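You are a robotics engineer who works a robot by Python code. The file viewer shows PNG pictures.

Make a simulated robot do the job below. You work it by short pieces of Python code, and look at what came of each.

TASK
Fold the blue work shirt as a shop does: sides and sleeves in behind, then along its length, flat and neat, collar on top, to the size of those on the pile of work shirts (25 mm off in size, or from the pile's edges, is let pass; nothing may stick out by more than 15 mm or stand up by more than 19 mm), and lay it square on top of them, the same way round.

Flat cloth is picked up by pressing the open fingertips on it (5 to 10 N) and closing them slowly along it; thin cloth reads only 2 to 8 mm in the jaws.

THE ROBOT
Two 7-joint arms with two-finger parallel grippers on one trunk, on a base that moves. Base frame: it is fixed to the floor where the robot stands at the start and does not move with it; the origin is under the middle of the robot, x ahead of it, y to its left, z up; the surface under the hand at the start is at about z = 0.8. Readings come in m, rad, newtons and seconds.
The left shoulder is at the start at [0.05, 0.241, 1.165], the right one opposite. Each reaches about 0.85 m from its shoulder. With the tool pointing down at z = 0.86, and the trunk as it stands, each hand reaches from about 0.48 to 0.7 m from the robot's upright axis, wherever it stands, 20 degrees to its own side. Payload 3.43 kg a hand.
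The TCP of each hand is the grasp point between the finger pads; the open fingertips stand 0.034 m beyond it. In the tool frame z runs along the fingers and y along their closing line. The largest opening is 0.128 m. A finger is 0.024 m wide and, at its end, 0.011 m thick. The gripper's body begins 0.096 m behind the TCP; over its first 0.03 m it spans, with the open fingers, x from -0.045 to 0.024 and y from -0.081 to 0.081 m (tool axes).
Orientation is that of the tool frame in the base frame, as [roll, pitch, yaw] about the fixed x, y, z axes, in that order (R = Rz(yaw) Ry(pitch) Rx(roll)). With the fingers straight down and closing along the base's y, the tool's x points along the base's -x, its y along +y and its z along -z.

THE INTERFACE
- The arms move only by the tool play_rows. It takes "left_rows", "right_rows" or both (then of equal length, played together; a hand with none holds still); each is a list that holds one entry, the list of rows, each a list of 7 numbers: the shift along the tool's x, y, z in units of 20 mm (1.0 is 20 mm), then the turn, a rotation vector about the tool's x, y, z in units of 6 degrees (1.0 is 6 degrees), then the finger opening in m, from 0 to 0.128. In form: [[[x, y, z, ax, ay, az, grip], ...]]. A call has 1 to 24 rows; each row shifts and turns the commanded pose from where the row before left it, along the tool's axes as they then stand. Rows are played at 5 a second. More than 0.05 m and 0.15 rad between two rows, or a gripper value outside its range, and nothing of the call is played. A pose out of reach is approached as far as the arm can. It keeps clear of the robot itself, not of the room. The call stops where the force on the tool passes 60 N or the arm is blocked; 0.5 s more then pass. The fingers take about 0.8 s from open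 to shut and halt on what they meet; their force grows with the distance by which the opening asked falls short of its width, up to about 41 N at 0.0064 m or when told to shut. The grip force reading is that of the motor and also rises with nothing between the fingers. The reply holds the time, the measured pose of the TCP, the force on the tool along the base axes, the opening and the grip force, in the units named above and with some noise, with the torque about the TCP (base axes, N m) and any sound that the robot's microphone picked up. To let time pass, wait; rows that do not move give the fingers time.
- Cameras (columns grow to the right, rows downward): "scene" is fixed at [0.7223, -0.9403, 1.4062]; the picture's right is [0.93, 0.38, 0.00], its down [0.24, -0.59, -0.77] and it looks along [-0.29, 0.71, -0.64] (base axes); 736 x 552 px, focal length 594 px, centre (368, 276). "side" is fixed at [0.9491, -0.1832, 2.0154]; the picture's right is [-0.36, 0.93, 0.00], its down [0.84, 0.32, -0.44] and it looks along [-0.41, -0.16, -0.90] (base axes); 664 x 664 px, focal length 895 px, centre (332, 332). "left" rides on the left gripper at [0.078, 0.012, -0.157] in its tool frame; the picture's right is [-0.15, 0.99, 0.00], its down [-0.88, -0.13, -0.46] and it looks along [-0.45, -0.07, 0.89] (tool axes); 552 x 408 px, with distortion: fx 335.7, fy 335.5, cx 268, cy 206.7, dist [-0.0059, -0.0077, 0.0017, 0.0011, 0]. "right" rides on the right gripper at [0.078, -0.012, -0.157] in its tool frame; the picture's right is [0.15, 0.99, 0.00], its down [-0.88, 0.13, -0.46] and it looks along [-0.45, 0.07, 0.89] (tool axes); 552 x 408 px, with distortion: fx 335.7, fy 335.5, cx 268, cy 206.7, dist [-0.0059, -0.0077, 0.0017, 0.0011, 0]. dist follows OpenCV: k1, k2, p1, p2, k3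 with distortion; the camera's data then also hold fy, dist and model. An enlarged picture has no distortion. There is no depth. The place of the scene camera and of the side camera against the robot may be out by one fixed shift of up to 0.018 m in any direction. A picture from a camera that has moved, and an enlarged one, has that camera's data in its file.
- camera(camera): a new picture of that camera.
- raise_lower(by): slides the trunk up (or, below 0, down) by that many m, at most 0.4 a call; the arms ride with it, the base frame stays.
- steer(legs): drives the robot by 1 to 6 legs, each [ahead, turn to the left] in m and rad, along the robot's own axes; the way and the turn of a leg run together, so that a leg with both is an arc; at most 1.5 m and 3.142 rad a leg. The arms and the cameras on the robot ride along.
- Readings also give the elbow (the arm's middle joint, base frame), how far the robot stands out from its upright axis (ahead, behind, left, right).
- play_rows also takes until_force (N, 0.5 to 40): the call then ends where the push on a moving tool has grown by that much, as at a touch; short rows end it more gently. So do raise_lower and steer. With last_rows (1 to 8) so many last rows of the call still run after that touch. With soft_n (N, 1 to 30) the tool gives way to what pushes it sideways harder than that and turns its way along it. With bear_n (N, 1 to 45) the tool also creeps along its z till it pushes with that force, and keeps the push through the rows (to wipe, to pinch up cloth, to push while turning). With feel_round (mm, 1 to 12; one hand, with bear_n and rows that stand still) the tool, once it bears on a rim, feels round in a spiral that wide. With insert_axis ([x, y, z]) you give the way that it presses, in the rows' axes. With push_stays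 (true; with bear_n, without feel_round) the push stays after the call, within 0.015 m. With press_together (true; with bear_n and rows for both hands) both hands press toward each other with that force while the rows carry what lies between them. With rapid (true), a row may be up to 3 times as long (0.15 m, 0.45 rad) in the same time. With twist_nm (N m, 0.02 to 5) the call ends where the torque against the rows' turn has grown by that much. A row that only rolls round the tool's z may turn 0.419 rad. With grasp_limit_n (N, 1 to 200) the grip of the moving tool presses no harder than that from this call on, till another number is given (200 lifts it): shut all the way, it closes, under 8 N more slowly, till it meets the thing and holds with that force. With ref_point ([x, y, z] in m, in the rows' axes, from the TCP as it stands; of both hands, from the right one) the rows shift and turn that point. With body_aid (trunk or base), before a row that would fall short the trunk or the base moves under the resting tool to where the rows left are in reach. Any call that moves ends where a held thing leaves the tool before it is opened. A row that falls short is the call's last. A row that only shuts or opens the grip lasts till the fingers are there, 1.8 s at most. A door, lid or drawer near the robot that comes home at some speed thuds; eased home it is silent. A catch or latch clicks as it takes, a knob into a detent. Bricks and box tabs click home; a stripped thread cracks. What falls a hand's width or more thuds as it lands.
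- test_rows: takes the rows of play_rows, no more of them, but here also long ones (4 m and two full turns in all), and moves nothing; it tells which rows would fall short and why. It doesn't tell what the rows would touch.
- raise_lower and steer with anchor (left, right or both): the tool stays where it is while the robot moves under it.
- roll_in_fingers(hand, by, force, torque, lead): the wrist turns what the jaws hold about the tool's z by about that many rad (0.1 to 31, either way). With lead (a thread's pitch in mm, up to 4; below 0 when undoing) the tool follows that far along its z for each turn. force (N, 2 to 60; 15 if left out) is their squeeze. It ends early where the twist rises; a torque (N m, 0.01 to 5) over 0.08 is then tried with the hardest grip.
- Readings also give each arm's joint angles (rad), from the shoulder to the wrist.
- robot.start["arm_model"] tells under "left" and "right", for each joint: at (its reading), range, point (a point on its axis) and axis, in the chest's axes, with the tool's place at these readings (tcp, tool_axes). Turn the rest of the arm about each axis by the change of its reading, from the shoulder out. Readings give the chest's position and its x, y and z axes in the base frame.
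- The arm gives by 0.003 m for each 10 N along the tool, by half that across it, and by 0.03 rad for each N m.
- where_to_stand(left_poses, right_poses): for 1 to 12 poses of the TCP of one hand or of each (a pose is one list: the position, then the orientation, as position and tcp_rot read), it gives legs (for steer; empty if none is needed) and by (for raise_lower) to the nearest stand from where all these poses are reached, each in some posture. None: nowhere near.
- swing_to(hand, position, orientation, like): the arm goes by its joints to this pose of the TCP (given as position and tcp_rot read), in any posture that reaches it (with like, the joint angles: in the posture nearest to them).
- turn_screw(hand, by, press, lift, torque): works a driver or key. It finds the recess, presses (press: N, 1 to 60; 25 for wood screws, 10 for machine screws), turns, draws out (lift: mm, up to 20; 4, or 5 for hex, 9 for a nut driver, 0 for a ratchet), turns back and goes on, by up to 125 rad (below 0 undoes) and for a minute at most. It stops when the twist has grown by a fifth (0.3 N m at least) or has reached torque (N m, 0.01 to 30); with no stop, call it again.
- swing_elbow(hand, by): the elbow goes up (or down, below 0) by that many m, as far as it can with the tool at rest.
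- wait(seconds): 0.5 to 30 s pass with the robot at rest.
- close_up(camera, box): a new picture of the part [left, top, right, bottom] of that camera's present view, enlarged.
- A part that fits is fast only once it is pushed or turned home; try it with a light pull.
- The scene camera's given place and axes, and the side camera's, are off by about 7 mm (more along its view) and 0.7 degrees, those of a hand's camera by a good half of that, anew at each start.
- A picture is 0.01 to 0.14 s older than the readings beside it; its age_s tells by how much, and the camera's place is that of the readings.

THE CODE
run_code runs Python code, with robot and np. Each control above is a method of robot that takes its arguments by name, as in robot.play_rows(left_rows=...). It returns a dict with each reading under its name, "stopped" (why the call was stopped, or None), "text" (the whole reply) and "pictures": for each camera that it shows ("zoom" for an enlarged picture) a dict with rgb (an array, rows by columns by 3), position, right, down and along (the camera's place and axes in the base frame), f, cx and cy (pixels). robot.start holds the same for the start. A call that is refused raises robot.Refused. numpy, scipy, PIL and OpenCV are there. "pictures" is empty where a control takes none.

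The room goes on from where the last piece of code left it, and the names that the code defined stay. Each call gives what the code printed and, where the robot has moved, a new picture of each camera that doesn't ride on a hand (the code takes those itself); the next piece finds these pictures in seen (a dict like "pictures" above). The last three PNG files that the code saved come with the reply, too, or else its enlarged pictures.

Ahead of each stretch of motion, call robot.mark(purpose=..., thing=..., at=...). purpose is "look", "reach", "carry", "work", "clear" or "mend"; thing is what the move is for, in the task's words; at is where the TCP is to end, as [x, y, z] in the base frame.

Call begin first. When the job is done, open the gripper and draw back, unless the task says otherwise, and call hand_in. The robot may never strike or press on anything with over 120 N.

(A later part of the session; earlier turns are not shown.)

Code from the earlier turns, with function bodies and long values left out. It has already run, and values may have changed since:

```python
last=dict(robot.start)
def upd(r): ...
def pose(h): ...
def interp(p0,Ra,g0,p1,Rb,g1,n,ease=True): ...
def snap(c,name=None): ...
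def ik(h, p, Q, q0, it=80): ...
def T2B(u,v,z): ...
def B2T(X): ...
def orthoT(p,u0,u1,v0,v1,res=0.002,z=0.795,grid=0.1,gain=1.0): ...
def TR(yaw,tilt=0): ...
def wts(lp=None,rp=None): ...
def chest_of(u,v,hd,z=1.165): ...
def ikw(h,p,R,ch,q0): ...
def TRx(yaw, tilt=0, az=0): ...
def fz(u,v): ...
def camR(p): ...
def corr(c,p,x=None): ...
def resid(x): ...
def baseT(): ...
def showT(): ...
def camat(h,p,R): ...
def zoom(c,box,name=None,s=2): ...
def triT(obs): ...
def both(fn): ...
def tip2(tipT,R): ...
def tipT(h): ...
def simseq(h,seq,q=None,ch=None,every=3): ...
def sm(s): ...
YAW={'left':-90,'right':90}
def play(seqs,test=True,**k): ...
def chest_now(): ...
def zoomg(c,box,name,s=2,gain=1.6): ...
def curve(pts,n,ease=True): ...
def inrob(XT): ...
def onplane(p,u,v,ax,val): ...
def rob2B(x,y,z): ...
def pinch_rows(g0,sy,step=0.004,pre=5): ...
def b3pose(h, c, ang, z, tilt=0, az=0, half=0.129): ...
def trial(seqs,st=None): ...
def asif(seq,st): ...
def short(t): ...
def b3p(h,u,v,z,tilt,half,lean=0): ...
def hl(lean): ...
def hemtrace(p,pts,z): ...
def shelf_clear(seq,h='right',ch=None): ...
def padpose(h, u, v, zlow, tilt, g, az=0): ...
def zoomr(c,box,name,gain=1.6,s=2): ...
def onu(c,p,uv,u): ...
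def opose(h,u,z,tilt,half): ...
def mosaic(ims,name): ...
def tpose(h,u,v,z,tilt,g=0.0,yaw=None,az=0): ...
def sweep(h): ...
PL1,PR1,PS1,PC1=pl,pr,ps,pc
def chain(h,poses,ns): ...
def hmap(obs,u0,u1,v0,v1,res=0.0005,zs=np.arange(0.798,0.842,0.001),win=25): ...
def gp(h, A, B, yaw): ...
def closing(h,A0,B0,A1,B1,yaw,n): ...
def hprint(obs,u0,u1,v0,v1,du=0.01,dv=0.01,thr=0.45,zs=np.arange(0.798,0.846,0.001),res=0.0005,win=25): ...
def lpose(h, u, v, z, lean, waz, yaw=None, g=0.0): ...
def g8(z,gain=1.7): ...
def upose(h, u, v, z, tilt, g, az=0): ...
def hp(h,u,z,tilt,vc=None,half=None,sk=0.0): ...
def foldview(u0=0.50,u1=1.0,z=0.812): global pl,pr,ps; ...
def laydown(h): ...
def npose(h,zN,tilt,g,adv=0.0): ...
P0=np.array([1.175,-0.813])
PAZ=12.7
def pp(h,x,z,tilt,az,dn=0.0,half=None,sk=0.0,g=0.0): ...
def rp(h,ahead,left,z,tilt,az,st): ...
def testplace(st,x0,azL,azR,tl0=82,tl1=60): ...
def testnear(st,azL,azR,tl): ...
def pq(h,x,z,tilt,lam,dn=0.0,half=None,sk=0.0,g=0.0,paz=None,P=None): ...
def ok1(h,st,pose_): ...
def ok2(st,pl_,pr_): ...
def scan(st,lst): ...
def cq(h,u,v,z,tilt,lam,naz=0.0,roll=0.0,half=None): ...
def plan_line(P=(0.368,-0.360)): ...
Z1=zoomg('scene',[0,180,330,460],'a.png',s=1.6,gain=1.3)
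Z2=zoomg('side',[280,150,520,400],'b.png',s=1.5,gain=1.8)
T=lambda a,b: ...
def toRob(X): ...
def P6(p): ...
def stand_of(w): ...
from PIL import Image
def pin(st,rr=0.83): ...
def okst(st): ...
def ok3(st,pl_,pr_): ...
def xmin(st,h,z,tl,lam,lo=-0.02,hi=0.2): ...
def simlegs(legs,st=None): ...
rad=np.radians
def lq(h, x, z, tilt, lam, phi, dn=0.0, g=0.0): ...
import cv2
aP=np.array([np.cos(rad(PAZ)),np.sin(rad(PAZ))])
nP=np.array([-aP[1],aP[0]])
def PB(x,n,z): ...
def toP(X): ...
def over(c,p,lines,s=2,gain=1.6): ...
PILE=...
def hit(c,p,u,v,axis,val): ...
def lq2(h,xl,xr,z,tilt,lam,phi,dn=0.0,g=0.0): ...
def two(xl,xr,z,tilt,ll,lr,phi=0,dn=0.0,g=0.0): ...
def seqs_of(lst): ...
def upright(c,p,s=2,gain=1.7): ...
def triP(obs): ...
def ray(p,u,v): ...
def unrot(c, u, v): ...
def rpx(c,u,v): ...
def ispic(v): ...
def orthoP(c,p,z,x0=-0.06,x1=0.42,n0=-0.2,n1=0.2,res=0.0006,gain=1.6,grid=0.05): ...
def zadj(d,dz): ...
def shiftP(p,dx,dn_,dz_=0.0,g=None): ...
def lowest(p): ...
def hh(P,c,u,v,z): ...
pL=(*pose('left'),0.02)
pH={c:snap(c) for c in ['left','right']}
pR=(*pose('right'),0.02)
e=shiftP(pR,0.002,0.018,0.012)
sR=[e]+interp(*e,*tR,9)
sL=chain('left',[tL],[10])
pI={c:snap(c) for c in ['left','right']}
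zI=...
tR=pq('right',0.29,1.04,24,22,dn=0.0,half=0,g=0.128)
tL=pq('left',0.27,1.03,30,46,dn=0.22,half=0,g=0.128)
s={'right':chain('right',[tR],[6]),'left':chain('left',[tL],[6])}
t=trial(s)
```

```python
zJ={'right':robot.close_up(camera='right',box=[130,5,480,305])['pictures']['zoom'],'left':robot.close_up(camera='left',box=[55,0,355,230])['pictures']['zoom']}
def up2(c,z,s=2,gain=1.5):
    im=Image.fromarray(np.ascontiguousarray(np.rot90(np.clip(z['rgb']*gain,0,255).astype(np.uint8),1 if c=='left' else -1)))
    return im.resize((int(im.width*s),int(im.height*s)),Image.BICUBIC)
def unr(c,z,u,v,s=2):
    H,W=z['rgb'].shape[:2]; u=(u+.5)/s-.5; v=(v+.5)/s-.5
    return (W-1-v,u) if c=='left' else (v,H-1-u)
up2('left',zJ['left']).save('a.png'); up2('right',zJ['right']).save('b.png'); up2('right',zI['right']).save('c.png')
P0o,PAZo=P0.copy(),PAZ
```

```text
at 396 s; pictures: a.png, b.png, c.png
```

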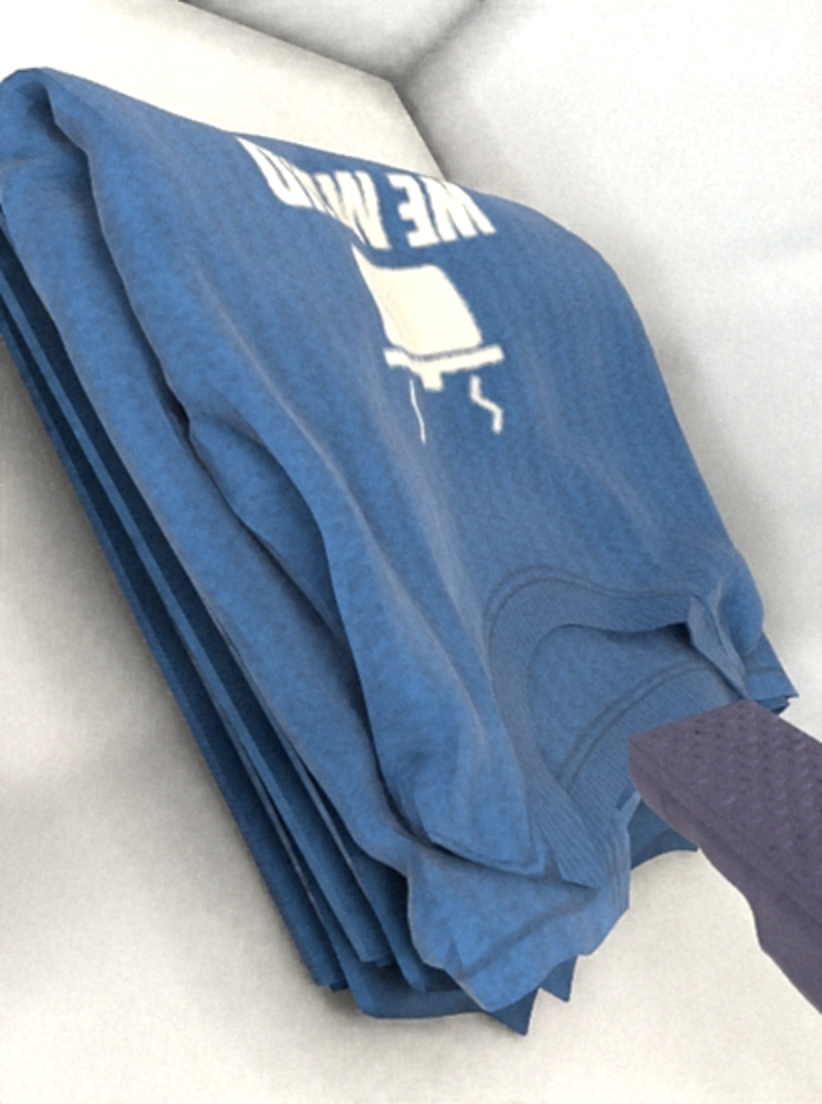

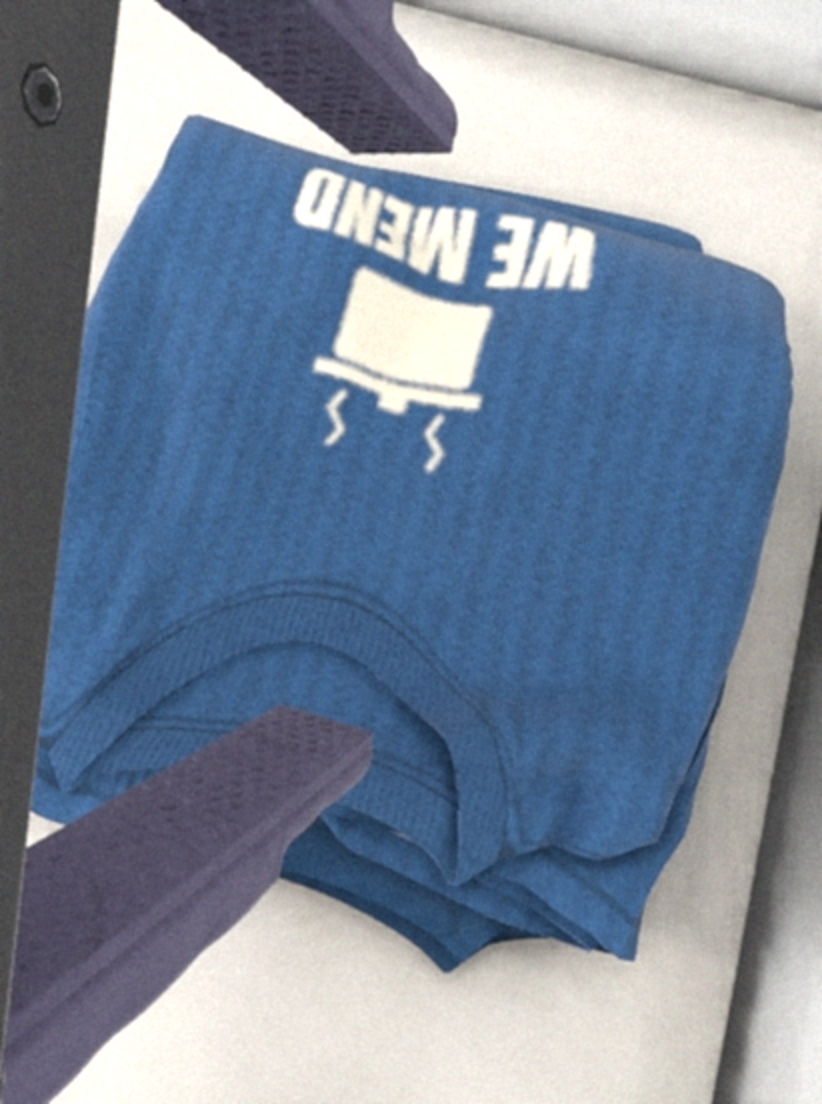

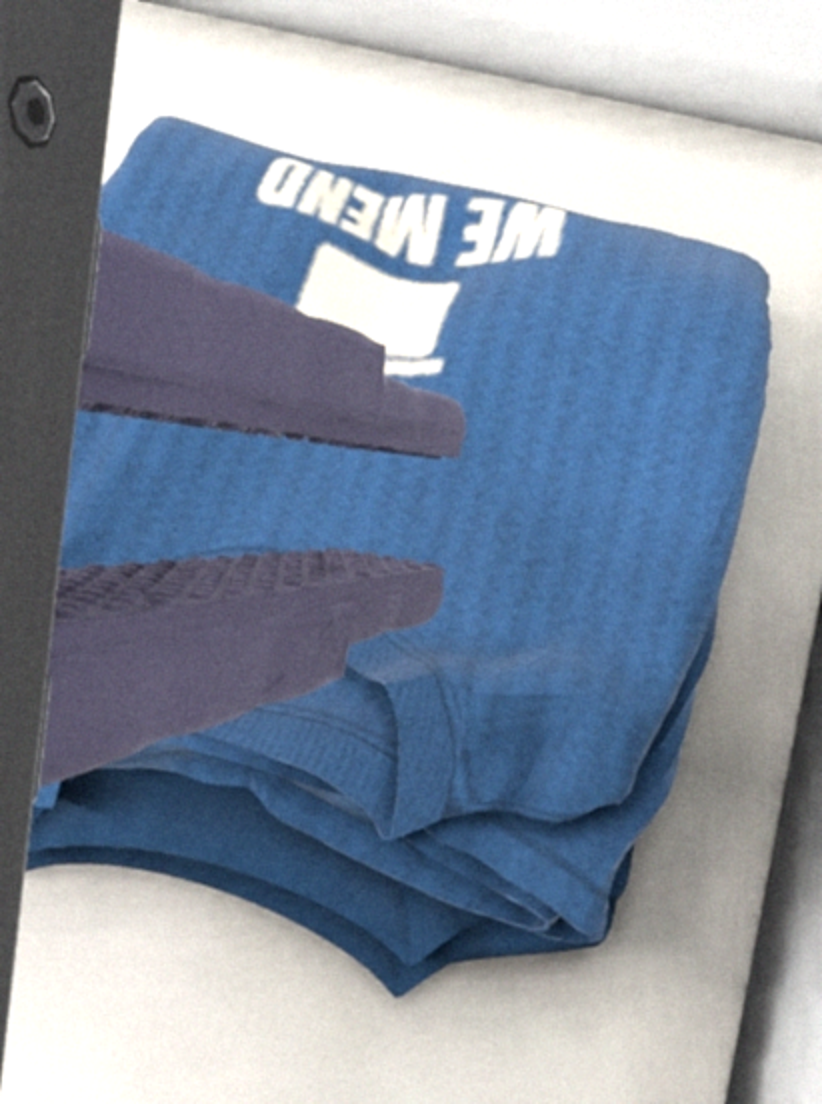

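```python
def O(c,Z,u,v): return (c,Z[c],*unr(c,Z[c],u,v))
def HZ(c,Z,u,v,z): return hit(c,Z[c],*unr(c,Z[c],u,v),2,z)[:2]
# pile features: old place -> new place (old pile frame)
old=np.array([[0.366,-0.067],[0.321,-0.130],[0.363,0.079],[0.310,0.142],[0.357,-0.069]])
new=np.array([HZ('right',zI,398,996,0.801),HZ('right',zI,606,942,0.803),HZ('left',zJ,527,1035,0.801),HZ('left',zJ,318,985,0.803),HZ('right',zI,412,966,0.821)])
print(new, HZ('right',zJ,447,971,0.801))
def fit(old,new):
    a,b=old-old.mean(0),new-new.mean(0); th=np.arctan2((a[:,0]*b[:,1]-a[:,1]*b[:,0]).sum(),(a*b).sum())
    R=np.array([[np.cos(th),-np.sin(th)],[np.sin(th),np.cos(th)]]); t=new.mean(0)-R@old.mean(0); return th,R,t,(old@R.T+t-new).round(3).tolist()
th,Rf,tf,res=fit(old,new); print(np.degrees(th),res,'far mid',tf,'centre',Rf@[0.18,0]+tf-[0.18,0])
for z in(0.822,0.83): print('pile far right',Rf.T@(HZ('right',zJ,697,240,z)-tf),'far edge',Rf.T@(HZ('right',zJ,540,205,z)-tf))
def setframe(P,az):
    global P0,PAZ,aP,nP
    P0=np.array(P); PAZ=az; aP=np.array([np.cos(rad(PAZ)),np.sin(rad(PAZ))]); nP=np.array([-aP[1],aP[0]])
Pn=P0-tf[0]*aP+tf[1]*nP; setframe(Pn,PAZo-np.degrees(th)); print(P0,PAZ)
for nm,obs in [('R collar tip',[O('right',zJ,456,884),O('right',zI,392,839)]),('L collar tip',[O('right',zJ,66,793),O('left',zJ,594,888)]),
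   ('R hem corner',[O('right',zJ,634,959),O('right',zI,600,940),O('left',zJ,798,695)]),('R shoulder',[O('right',zJ,655,843),O('right',zI,622,803)]),
   ('lid tip R',[O('right',zJ,480,403),O('left',zJ,501,354),O('right',zI,441,366)]),('lid tip L',[O('right',zJ,315,364),O('left',zJ,386,355)]),
   ('W near',[O('right',zJ,588,289),O('left',zJ,494,233),O('right',zI,555,257)]),('W far',[O('right',zJ,594,232),O('right',zI,565,213)]),('D far',[O('right',zJ,333,171),O('right',zI,306,162)])]:
    print(nm,triP(obs))
def hP(obs,x0,x1,n0,n1,zs,res=0.0007,win=25):
    sc=[]
    for z in zs:
        ims=[orthoP(c,p,z,x0,x1,n0,n1,res,1.0,0)[...,2].astype(np.float32) for c,p in obs]
        ims=[cv2.GaussianBlur(i,(0,0),1.0)-cv2.GaussianBlur(i,(0,0),6) for i in ims]
        s=0;n=0
        for i in range(len(ims)):
            for j in range(i):
                a,b=ims[i],ims[j]; s=s+cv2.blur(a*b,(win,win))/np.sqrt(cv2.blur(a*a,(win,win))*cv2.blur(b*b,(win,win))+1e-6); n+=1
        sc.append(s/n)
    sc=np.array(sc); return zs[sc.argmax(0)],sc.max(0)
def hPprint(obs,thr=0.4,x0=-0.02,x1=0.38,n0=-0.17,n1=0.17,d=0.02,res=0.0007,win=25,zs=np.arange(0.83,0.905,0.001)):
    H,S=hP(obs,x0,x1,n0,n1,zs,res,win); ns=np.arange(n1-d/2,n0,-d)
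    print('    ',' '.join('%4.0f'%(n*1000) for n in ns))
    for x in np.arange(x0+d,x1-d/2,d):
        i=int((x-x0)/res); print('%4.0f'%(x*1000),' '.join(('%4.0f'%((H[i,int((n1-n)/res)]-0.836)*1000) if S[i,int((n1-n)/res)]>thr else '   .') for n in ns))
    return H,S
hPprint([('right',zI['right']),('right',zJ['right'])]); hPprint([('left',zJ['left']),('right',zJ['right'])],thr=0.33)
mosaic([orthoP('left',zJ['left'],0.862),orthoP('right',zJ['right'],0.862)],'a.png')
```

```text
[[ 0.426 -0.066]
 [ 0.395 -0.136]
 [ 0.409  0.078]
 [ 0.348  0.136]
 [ 0.418 -0.069]] [ 0.425 -0.067]
6.929532219345346 [[0.003, -0.0], [-0.003, 0.002], [-0.001, 0.0], [-0.0, -0.002], [0.002, -0.0]] far mid [ 0.0572226  -0.04389645] centre [ 0.05590775 -0.02217971]
pile far right [-0.0016856  -0.11977511] far edge [-0.00283272 -0.03803966]
pile far right [ 0.00475316 -0.11652822] far edge [ 0.00336475 -0.03677816]
[ 1.12882784 -0.86840267] 5.770467780654653
R collar tip (array([ 0.327, -0.053,  0.866]), [[0.0, -0.1], [0.1, 0.0]])
L collar tip (array([0.335, 0.094, 0.864]), [[-2.2, -1.0], [-2.6, 1.5]])
R hem corner (array([ 0.335, -0.121,  0.857]), [[1.7, -0.6], [-1.6, 0.2], [-0.2, -0.3]])
R shoulder (array([ 0.294, -0.121,  0.863]), [[0.1, 0.1], [-0.0, -0.2]])
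lid tip R (array([ 0.141, -0.025,  0.869]), [[0.2, 0.3], [0.4, 0.0], [0.2, -0.3]])
lid tip L (array([0.138, 0.048, 0.867]), [[-0.9, -0.2], [-1.1, 0.2]])
W near (array([ 0.081, -0.058,  0.881]), [[0.2, 0.4], [0.0, 0.0], [-0.2, -0.4]])
W far (array([ 0.046, -0.058,  0.874]), [[0.3, 0.5], [-0.3, -0.6]])
D far (array([0.038, 0.065, 0.869]), [[-0.4, -0.8], [0.4, 0.8]])
      160  140  120  100   80   60   40   20    0  -20  -40  -60  -80 -100 -120 -140 -160
   0    .   22   19    .    .    .   11    .   10   10    9    8   -3   -2    2   49   69
  20    2   36   33   30   25   -6   22   21   19   32   -6    .    6    5   20   17    7
  40    3   41   37   34    .   34   30   29   30   34   -1    .    .   22   28   30    .
  60   34   46   47   45   43   42   33   29   32   36   40   41    .   -6   37   33    .
  80    .   45   46   46   43   43   37   30   25   30   38   46   49   51   50   41    .
 100   -6    .   46   42   42   41   37   26   24   30   40   48   52   54   55   50    .
 120    .    .    .    .    .   39   37    .   26   34   41   45   50   53   55   50    .
 140    .    .    .    2    .    .    .   53   58   30   36   39   42   43   50   46    .
 160    .   -6   69    .    .    .    .    .    .   37    .   27   32   34   43   39    .
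 180    .    .    .    .    .    .    .    8    .    .   14   22   23   30   35   35   18
 200    .    0   68    .   26   20   14   10   11   12   14   21   20   25   32   31    9
 220    0   59   46    .   30   18   12    7    .    .   65   19   21   23   34   17    2
 240    .   41   18   18   22   13   11    .    .   63    .   17   24   26   34   23   46
 260    .   22    .    .    .    6    .   64    .    5    .   28   32   37   30   25   57
 280    .    6    .    .    .    .   42    .    .   17   25   34   32   33   28   20   69
 300    .    .    .    .    .    .    .    .    .   24   26   27   24   24   28    .    .
 320    .    .    .    .    .    .    .    .   10    7   16   29   19   19    .    .    .
 340    .    .    .    .    .    .    .    .    .   59   59    5    6    .    .   -6    .
 360    .    .    .    .    .    .    .    .    .    .    .    .    .   13    .   22    .
      160  140  120  100   80   60   40   20    0  -20  -40  -60  -80 -100 -120 -140 -160
   0    .    .   60    .   16    .   53   15   11   10   10    9    9    7    .    6   37
  20   12    9   35   32   28   26   25   23   20   17   18    9   12    .   21   20   -6
  40   26    0   37   34   14   -2   30   28   15   36   -1   58   16    6   30   33    4
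  60    6   -6   30   43   43   37   36   44   -6   36    4   44   35   35   29   21    .
  80   29   31   47   44   43   42    2   33   25   28   29   46   50   -2    1   23   35
 100    7   55   28   42   42   40   36   27   25   32   52   48   52   53   26   52   50
 120   17   15    6   42   41   39   34    .   18   33   41   45   66   60   55   52   49
 140   12   14    4   41   41   31   30   24   34   25   -4   20   -2   68   62   61   52
 160    8   61   38   39   -5   15   17   24   21   24   30    .   32   66   40   20    7
 180   28   43   30   14    7   -2   36   12   14   17   36    1   23   28   35   29    3
 200   47   26   46   31   15   -3   19   11   11   11   34   21   21   14   43   36    2
 220   26   -1   45   30   24   33   40   11   11   11   12   29   22   23    0   33    4
 240   17   -5   57   31    8   64   11   11   11   11   12   28   21   35   37   30   22
 260   14   -5   16   32   32   15   11    9   12   14   16   68   50   38    .   29    0
 280   29   10   62   30   24    7   10   68    .   14   31   60    .   44   29   29    .
 300    5   11    .   27   10   18    .    .    .   26   28   30   24   27    .   -6    .
 320    .    1   10   28   14    .   31    .   63   34   30    5   48   21   21   30   42
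 340    .    2    .   31   22   52   67    .   -6   58    .   31   55   20   21   16   31
 360    .    .    .   39    .    .    .   50   -6    .    .   16    .    .    .    .    .
at 396 s; pictures: a.png
```

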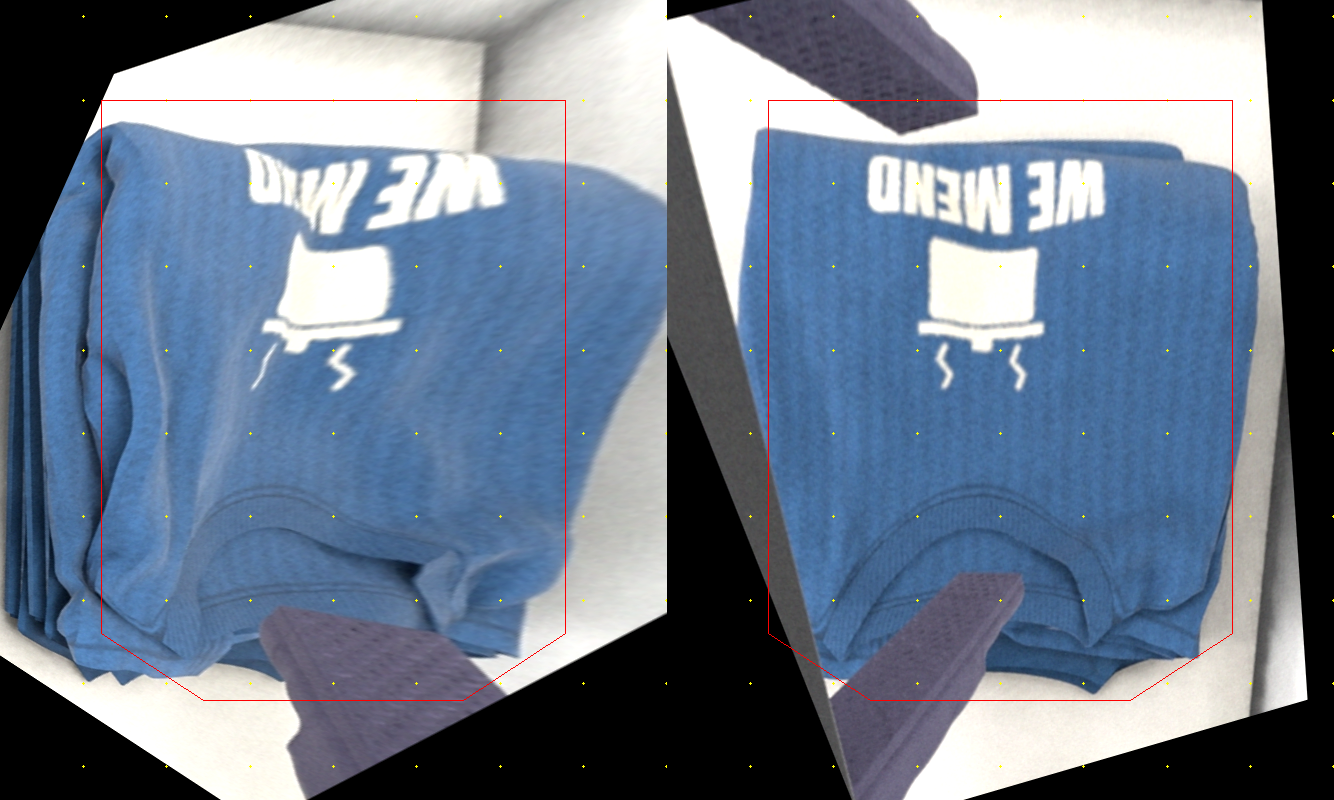

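```python
a=orthoT(corr('side',robot.start['pictures']['side']),0.42,1.3,-0.62,0.2,0.001,0.803,0.05,2.0)
Image.fromarray(a).save('a.png')
b=orthoT(corr('side',PS1),0.42,1.3,-0.42,0.2,0.001,0.806,0.05,2.0); Image.fromarray(b).save('b.png')
Image.fromarray(np.clip(Z2['rgb']*2.0,0,255).astype(np.uint8)).resize((996,996)).save('c.png')
```

```text
at 396 s; pictures: a.png, b.png, c.png
```

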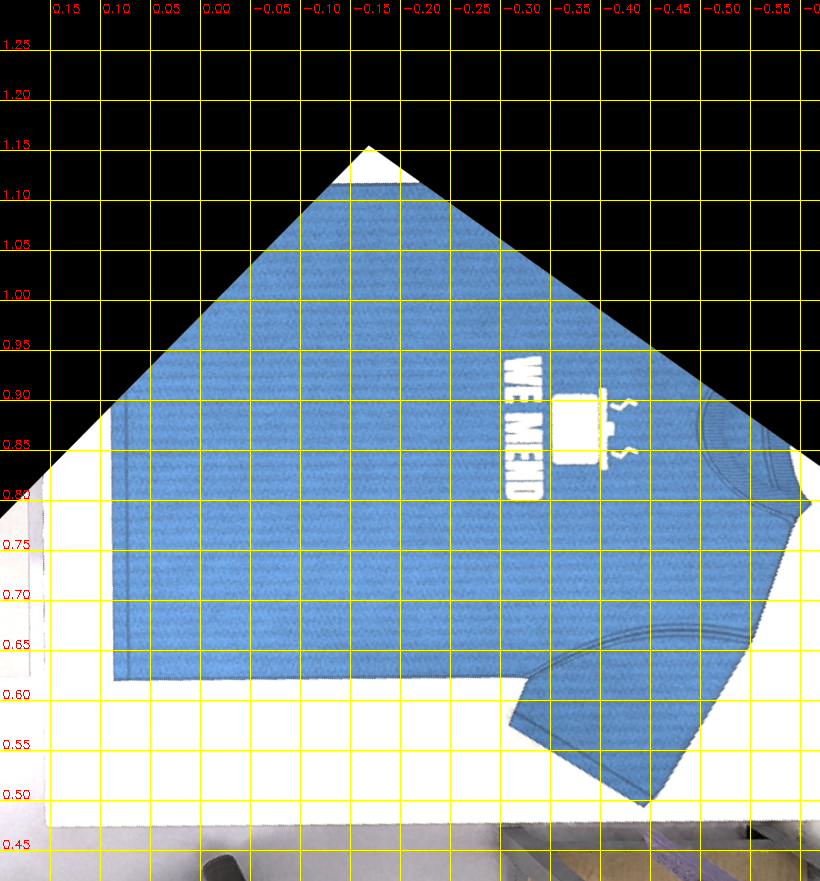

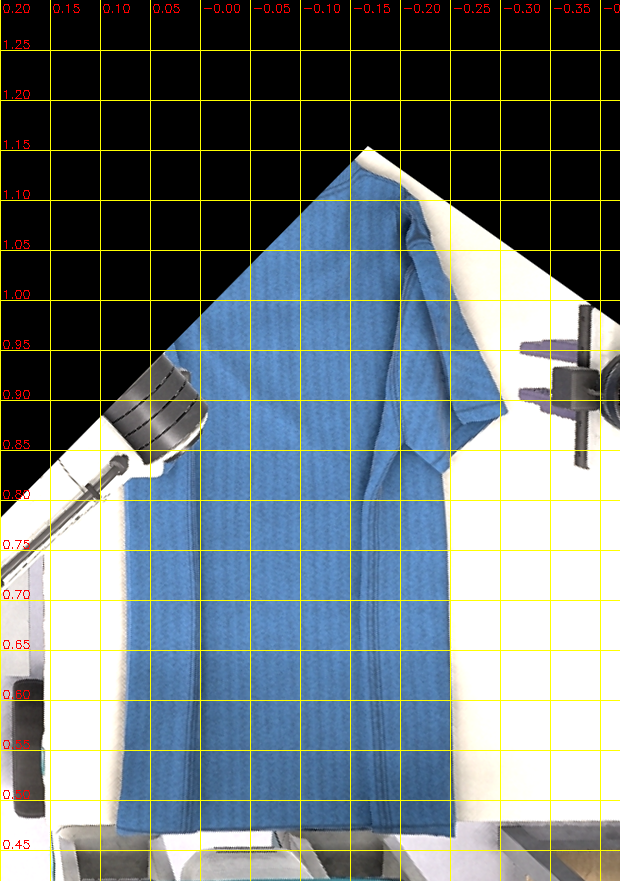

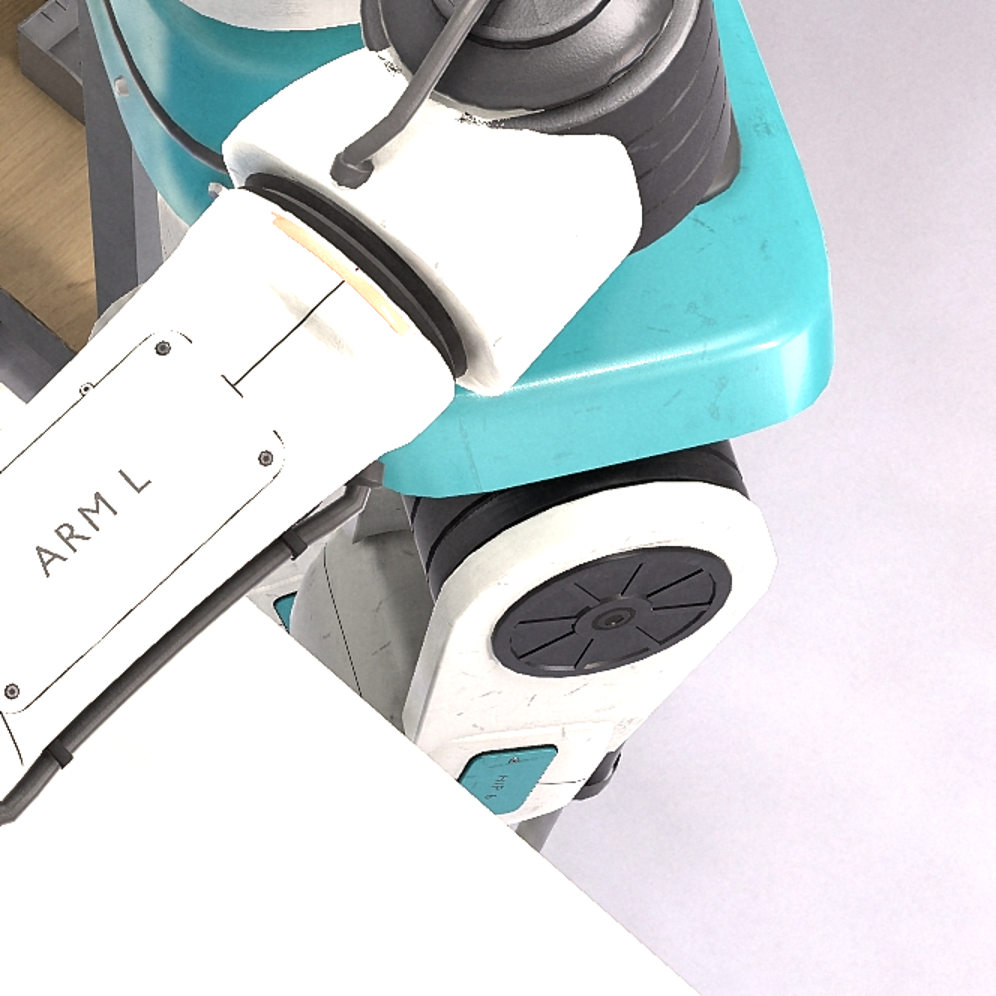

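```python
print([np.round(j['range'],2).tolist() for j in robot.start['arm_model']['right']['joints']] if 'joints' in robot.start['arm_model']['right'] else robot.start['arm_model']['right'].keys())
print(YAW)
def sp(h,x,n,z,tilt,az,g,roll=180):
    # az: azimuth of the fingers against the pile's axis; roll 180 = camera on top, jaws open sideways
    q=P0-x*aP+n*nP
    return tpose(h,q[0],q[1],z,tilt,g,roll+az+PAZ,az+PAZ)
for roll in(180,0):
    for x,n,tl,az in[(0.12,-0.10,55,-25),(0.07,-0.10,62,-28),(0.04,-0.10,68,-30),(0.12,0.11,45,-10),(0.03,0.11,55,-10)]:
        print(roll,x,n,tl,short(trial({'right':chain('right',[sp('right',0.2,n,0.95,tl,az,0.04,roll),sp('right',x,n,0.86,tl,az,0.04,roll)],[3,2])}))[:150])
Image.fromarray(np.clip(Z1['rgb']*1.5,0,255).astype(np.uint8)).resize((1104,828)).save('a.png')
```

```text
dict_keys(['at', 'range', 'point', 'axis', 'slides', 'tcp', 'tool_axes'])
{'left': -90, 'right': 90}
180 0.12 -0.1 55 every row is in reach
180 0.07 -0.1 62 every row is in reach
180 0.04 -0.1 68 right hand would fall short: row 5 (row 5: the arm is stretched; short by 0.006 m and 0.0 rad; the last pose is in reach with the trunk moved by -0.05
180 0.12 0.11 45 every row is in reach
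180 0.03 0.11 55 every row is in reach
0 0.12 -0.1 55 every row is in reach
0 0.07 -0.1 62 every row is in reach
0 0.04 -0.1 68 right hand would fall short: row 5 (row 5: the arm is stretched; short by 0.006 m and 0.0 rad; the last pose is in reach with the trunk moved by -0.05
0 0.12 0.11 45 every row is in reach
0 0.03 0.11 55 every row is in reach
at 396 s; pictures: scene, side, a.png
```

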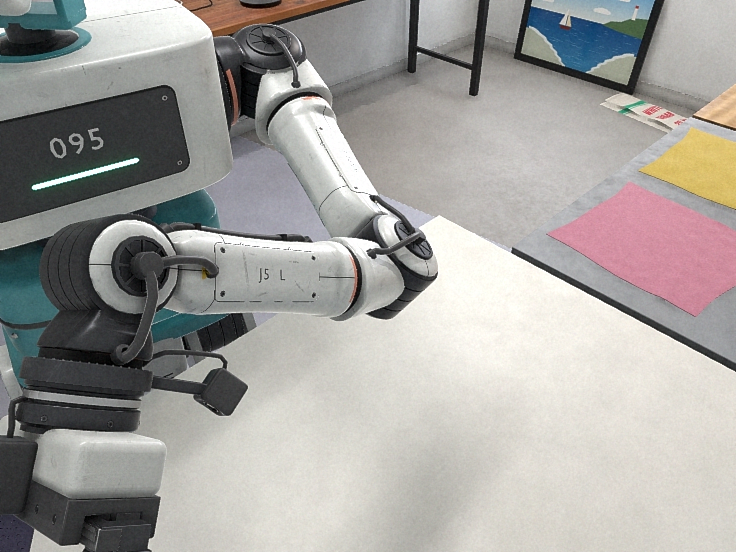

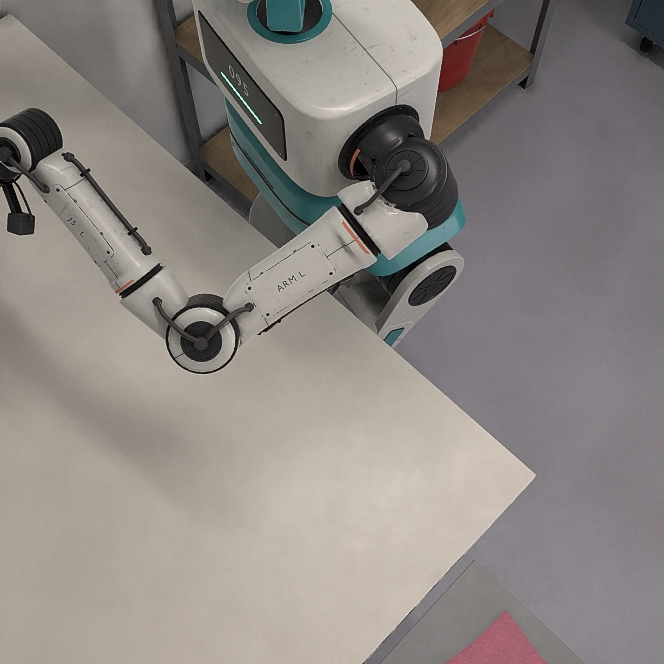

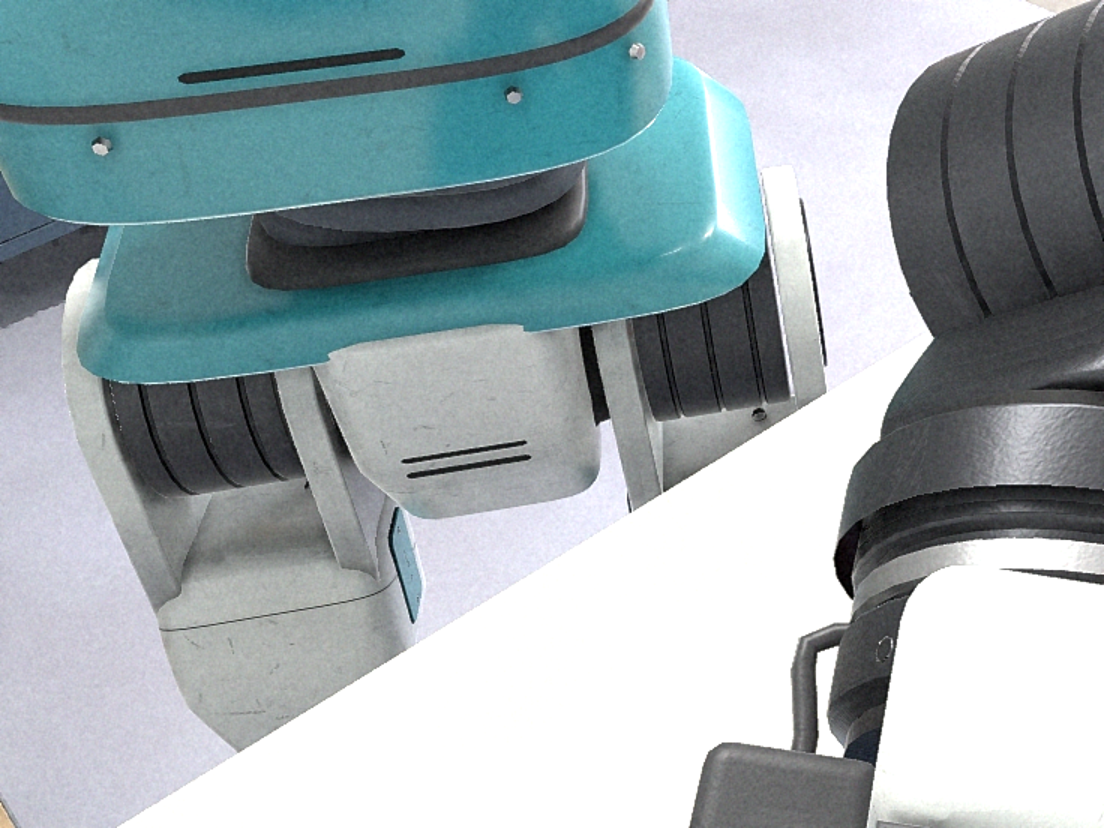

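```python
print(robot.start['arm_model']['right']['range'])
hov=sp('right',0.19,-0.10,0.97,48,-22,0.04)
s={'right':chain('right',[hov],[14])}
simseq('right',s['right'],every=4)
robot.mark(purpose='mend',thing='hump of the folded blue work shirt',at=sp('right',0.07,-0.10,0.866,62,-28,0.04)[0].tolist())
r=play(s); showT()
pK={c:snap(c) for c in ['left','right']}
zK={'right':robot.close_up(camera='right',box=[60,20,480,320])['pictures']['zoom'],'left':robot.close_up(camera='left',box=[55,0,355,230])['pictures']['zoom']}
Image.fromarray(over('right',pK['right'],[PILE],gain=1.4)).save('a.png')
```

```text
[[-1.15192, 2.96706], [-0.40143, 2.56563], [-2.56563, 2.56563], [0.03491, 2.51327], [-2.86234, 2.86234], [-2.00713, 2.00713], [-3.00197, 3.00197]]
right 0 [ 0.879 -0.872  1.065] [ 1.33  0.71 -0.73  1.41  0.79 -1.78 -1.62] 0.0001 el [ 0.53 -0.86  1.09]
right 4 [ 0.893 -0.904  1.044] [ 1.27  0.79 -0.77  1.42  0.8  -1.58 -1.94] 0.0 el [ 0.51 -0.88  1.08]
right 8 [ 0.91  -0.943  1.017] [ 1.2   0.88 -0.8   1.37  0.85 -1.3  -2.38] 0.0 el [ 0.48 -0.89  1.08]
right 12 [ 0.923 -0.975  0.996] [ 1.16  0.92 -0.81  1.25  0.96 -1.08 -2.8 ] 0.0 el [ 0.47 -0.9   1.07]
right 13 [ 0.926 -0.98   0.993] [ 1.16  0.92 -0.82  1.23  0.98 -1.05 -2.88] 0.0 el [ 0.47 -0.9   1.07]
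t 399.0 stopped None base (np.float64(0.333), np.float64(-0.382), np.float64(-11.6)) chest z 1.1375 out [0.74, 0.28, 0.3, 0.55]
  left [ 0.8455 -0.6369  1.051 ] z [ 0.49 -0.63 -0.6 ] y [0.85 0.19 0.5 ] F [-2.   1.7 -0.5] w 0.1276 gf 0.1 el [ 0.71 -0.23  1.04] q [ 1.21 -0.   -0.97  1.61  0.63 -1.37 -0.11]
  right [ 0.925  -0.9804  0.994 ] z [ 0.72 -0.21 -0.66] y [-0.28 -0.96 -0.  ] F [ 0.3 -0.3  2.2] w 0.0398 gf 0.1 el [ 0.47 -0.9   1.07] q [ 1.15  0.92 -0.81  1.24  0.98 -1.05 -2.88]
at 399 s; pictures: scene, side, a.png
```

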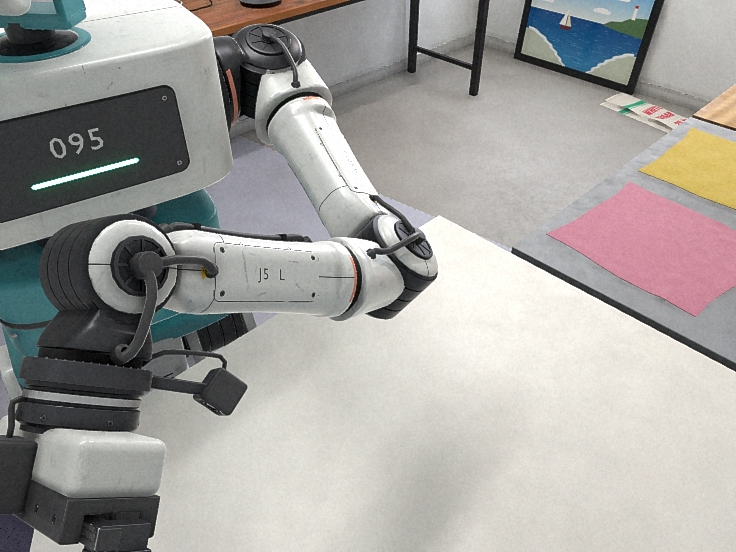

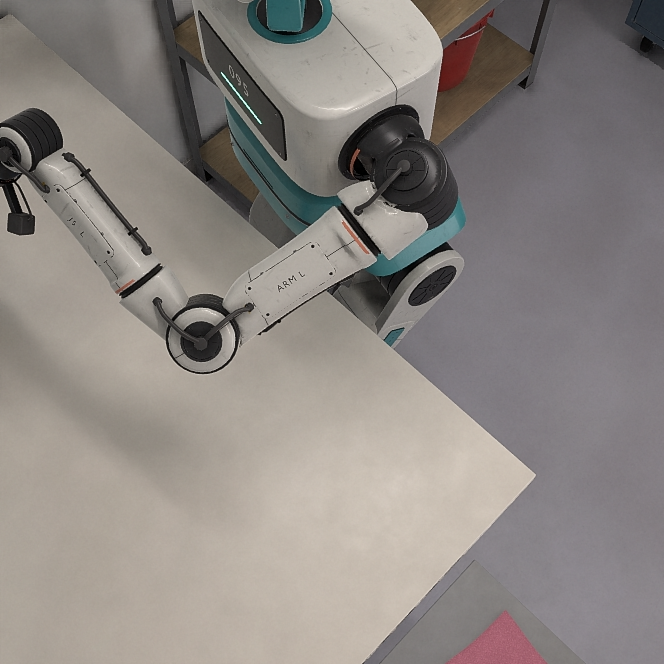

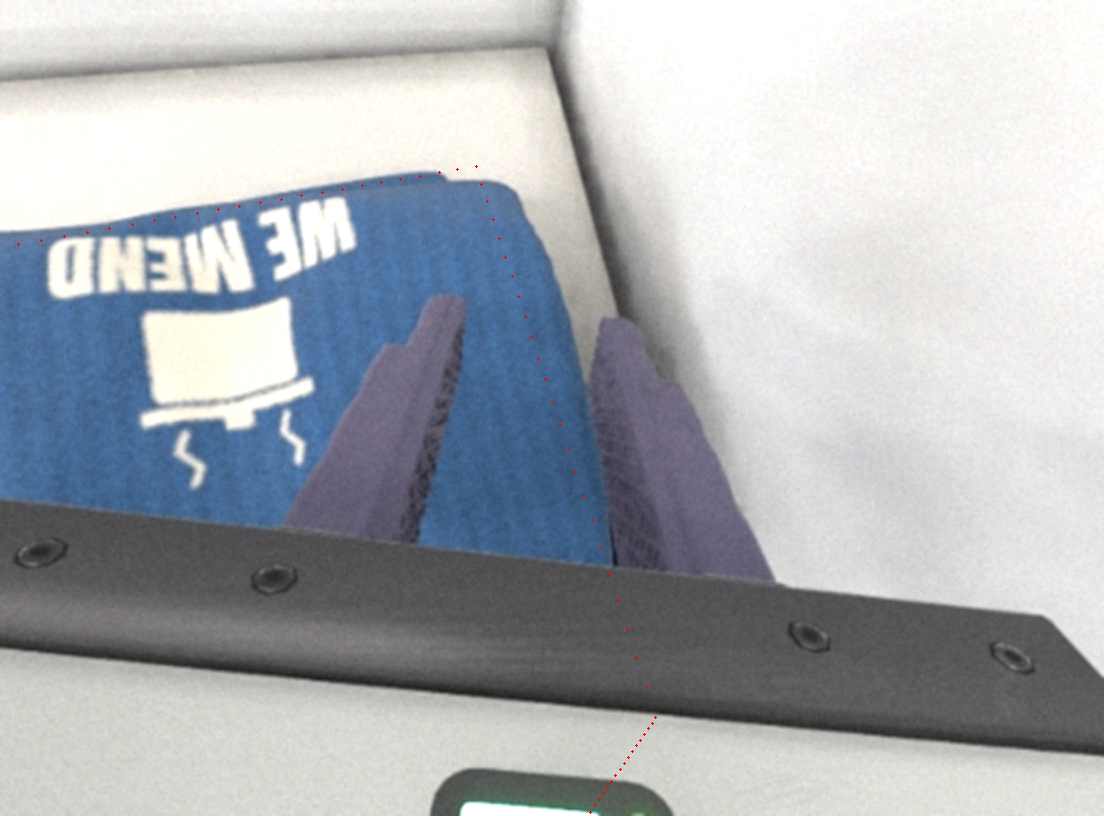

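```python
RL=174
s={'right':chain('right',[sp('right',0.14,-0.10,0.90,52,-24,0.04,RL),sp('right',0.13,-0.10,0.866,54,-25,0.04,RL)],[3,3])}
r=play(s); showT()
zl_=[robot.close_up(camera='left',box=[55,0,355,230])['pictures']['zoom']]; pr_=[snap('right')]
s={'right':chain('right',[sp('right',0.095,-0.098,0.865,58,-27,0.04,RL)],[4])}
r=play(s); showT()
zl_.append(robot.close_up(camera='left',box=[55,0,355,230])['pictures']['zoom']); pr_.append(snap('right'))
mosaic([np.array(up2('left',z,1.5)) for z in[zK['left']]+zl_],'a.png')
mosaic([over('right',p,[PILE],s=1.5,gain=1.4) for p in pr_],'b.png')
```

```text
t 400.6 stopped None base (np.float64(0.333), np.float64(-0.382), np.float64(-11.6)) chest z 1.1375 out [0.8, 0.28, 0.3, 0.5]
  left [ 0.8454 -0.6369  1.0511] z [ 0.49 -0.63 -0.6 ] y [0.85 0.19 0.5 ] F [-2.6  2.1 -0.5] w 0.1276 gf 0.2 el [ 0.71 -0.23  1.04] q [ 1.21 -0.   -0.97  1.61  0.63 -1.37 -0.11]
  right [ 0.984  -0.9712  0.8859] z [ 0.76 -0.27 -0.59] y [-0.39 -0.92 -0.09] F [-1.1 -0.6  2.8] w 0.0398 gf 0.1 el [ 0.51 -0.86  1.02] q [ 1.03  0.7  -0.84  0.96  0.76 -0.7  -2.68]
t 401.8 stopped None base (np.float64(0.333), np.float64(-0.382), np.float64(-11.6)) chest z 1.1375 out [0.83, 0.28, 0.3, 0.49]
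  left [ 0.8454 -0.6369  1.0512] z [ 0.49 -0.63 -0.6 ] y [0.85 0.19 0.5 ] F [-2.5  2.1 -0.8] w 0.1276 gf 0.1 el [ 0.71 -0.23  1.04] q [ 1.21 -0.   -0.97  1.61  0.63 -1.37 -0.11]
  right [ 1.0171 -0.9654  0.8837] z [ 0.79 -0.3  -0.53] y [-0.41 -0.91 -0.09] F [-0.6  0.2  2.1] w 0.0398 gf 0.1 el [ 0.54 -0.83  1.02] q [ 1.08  0.58 -0.85  0.78  0.65 -0.59 -2.63]
at 402 s; pictures: scene, side, a.png, b.png
```

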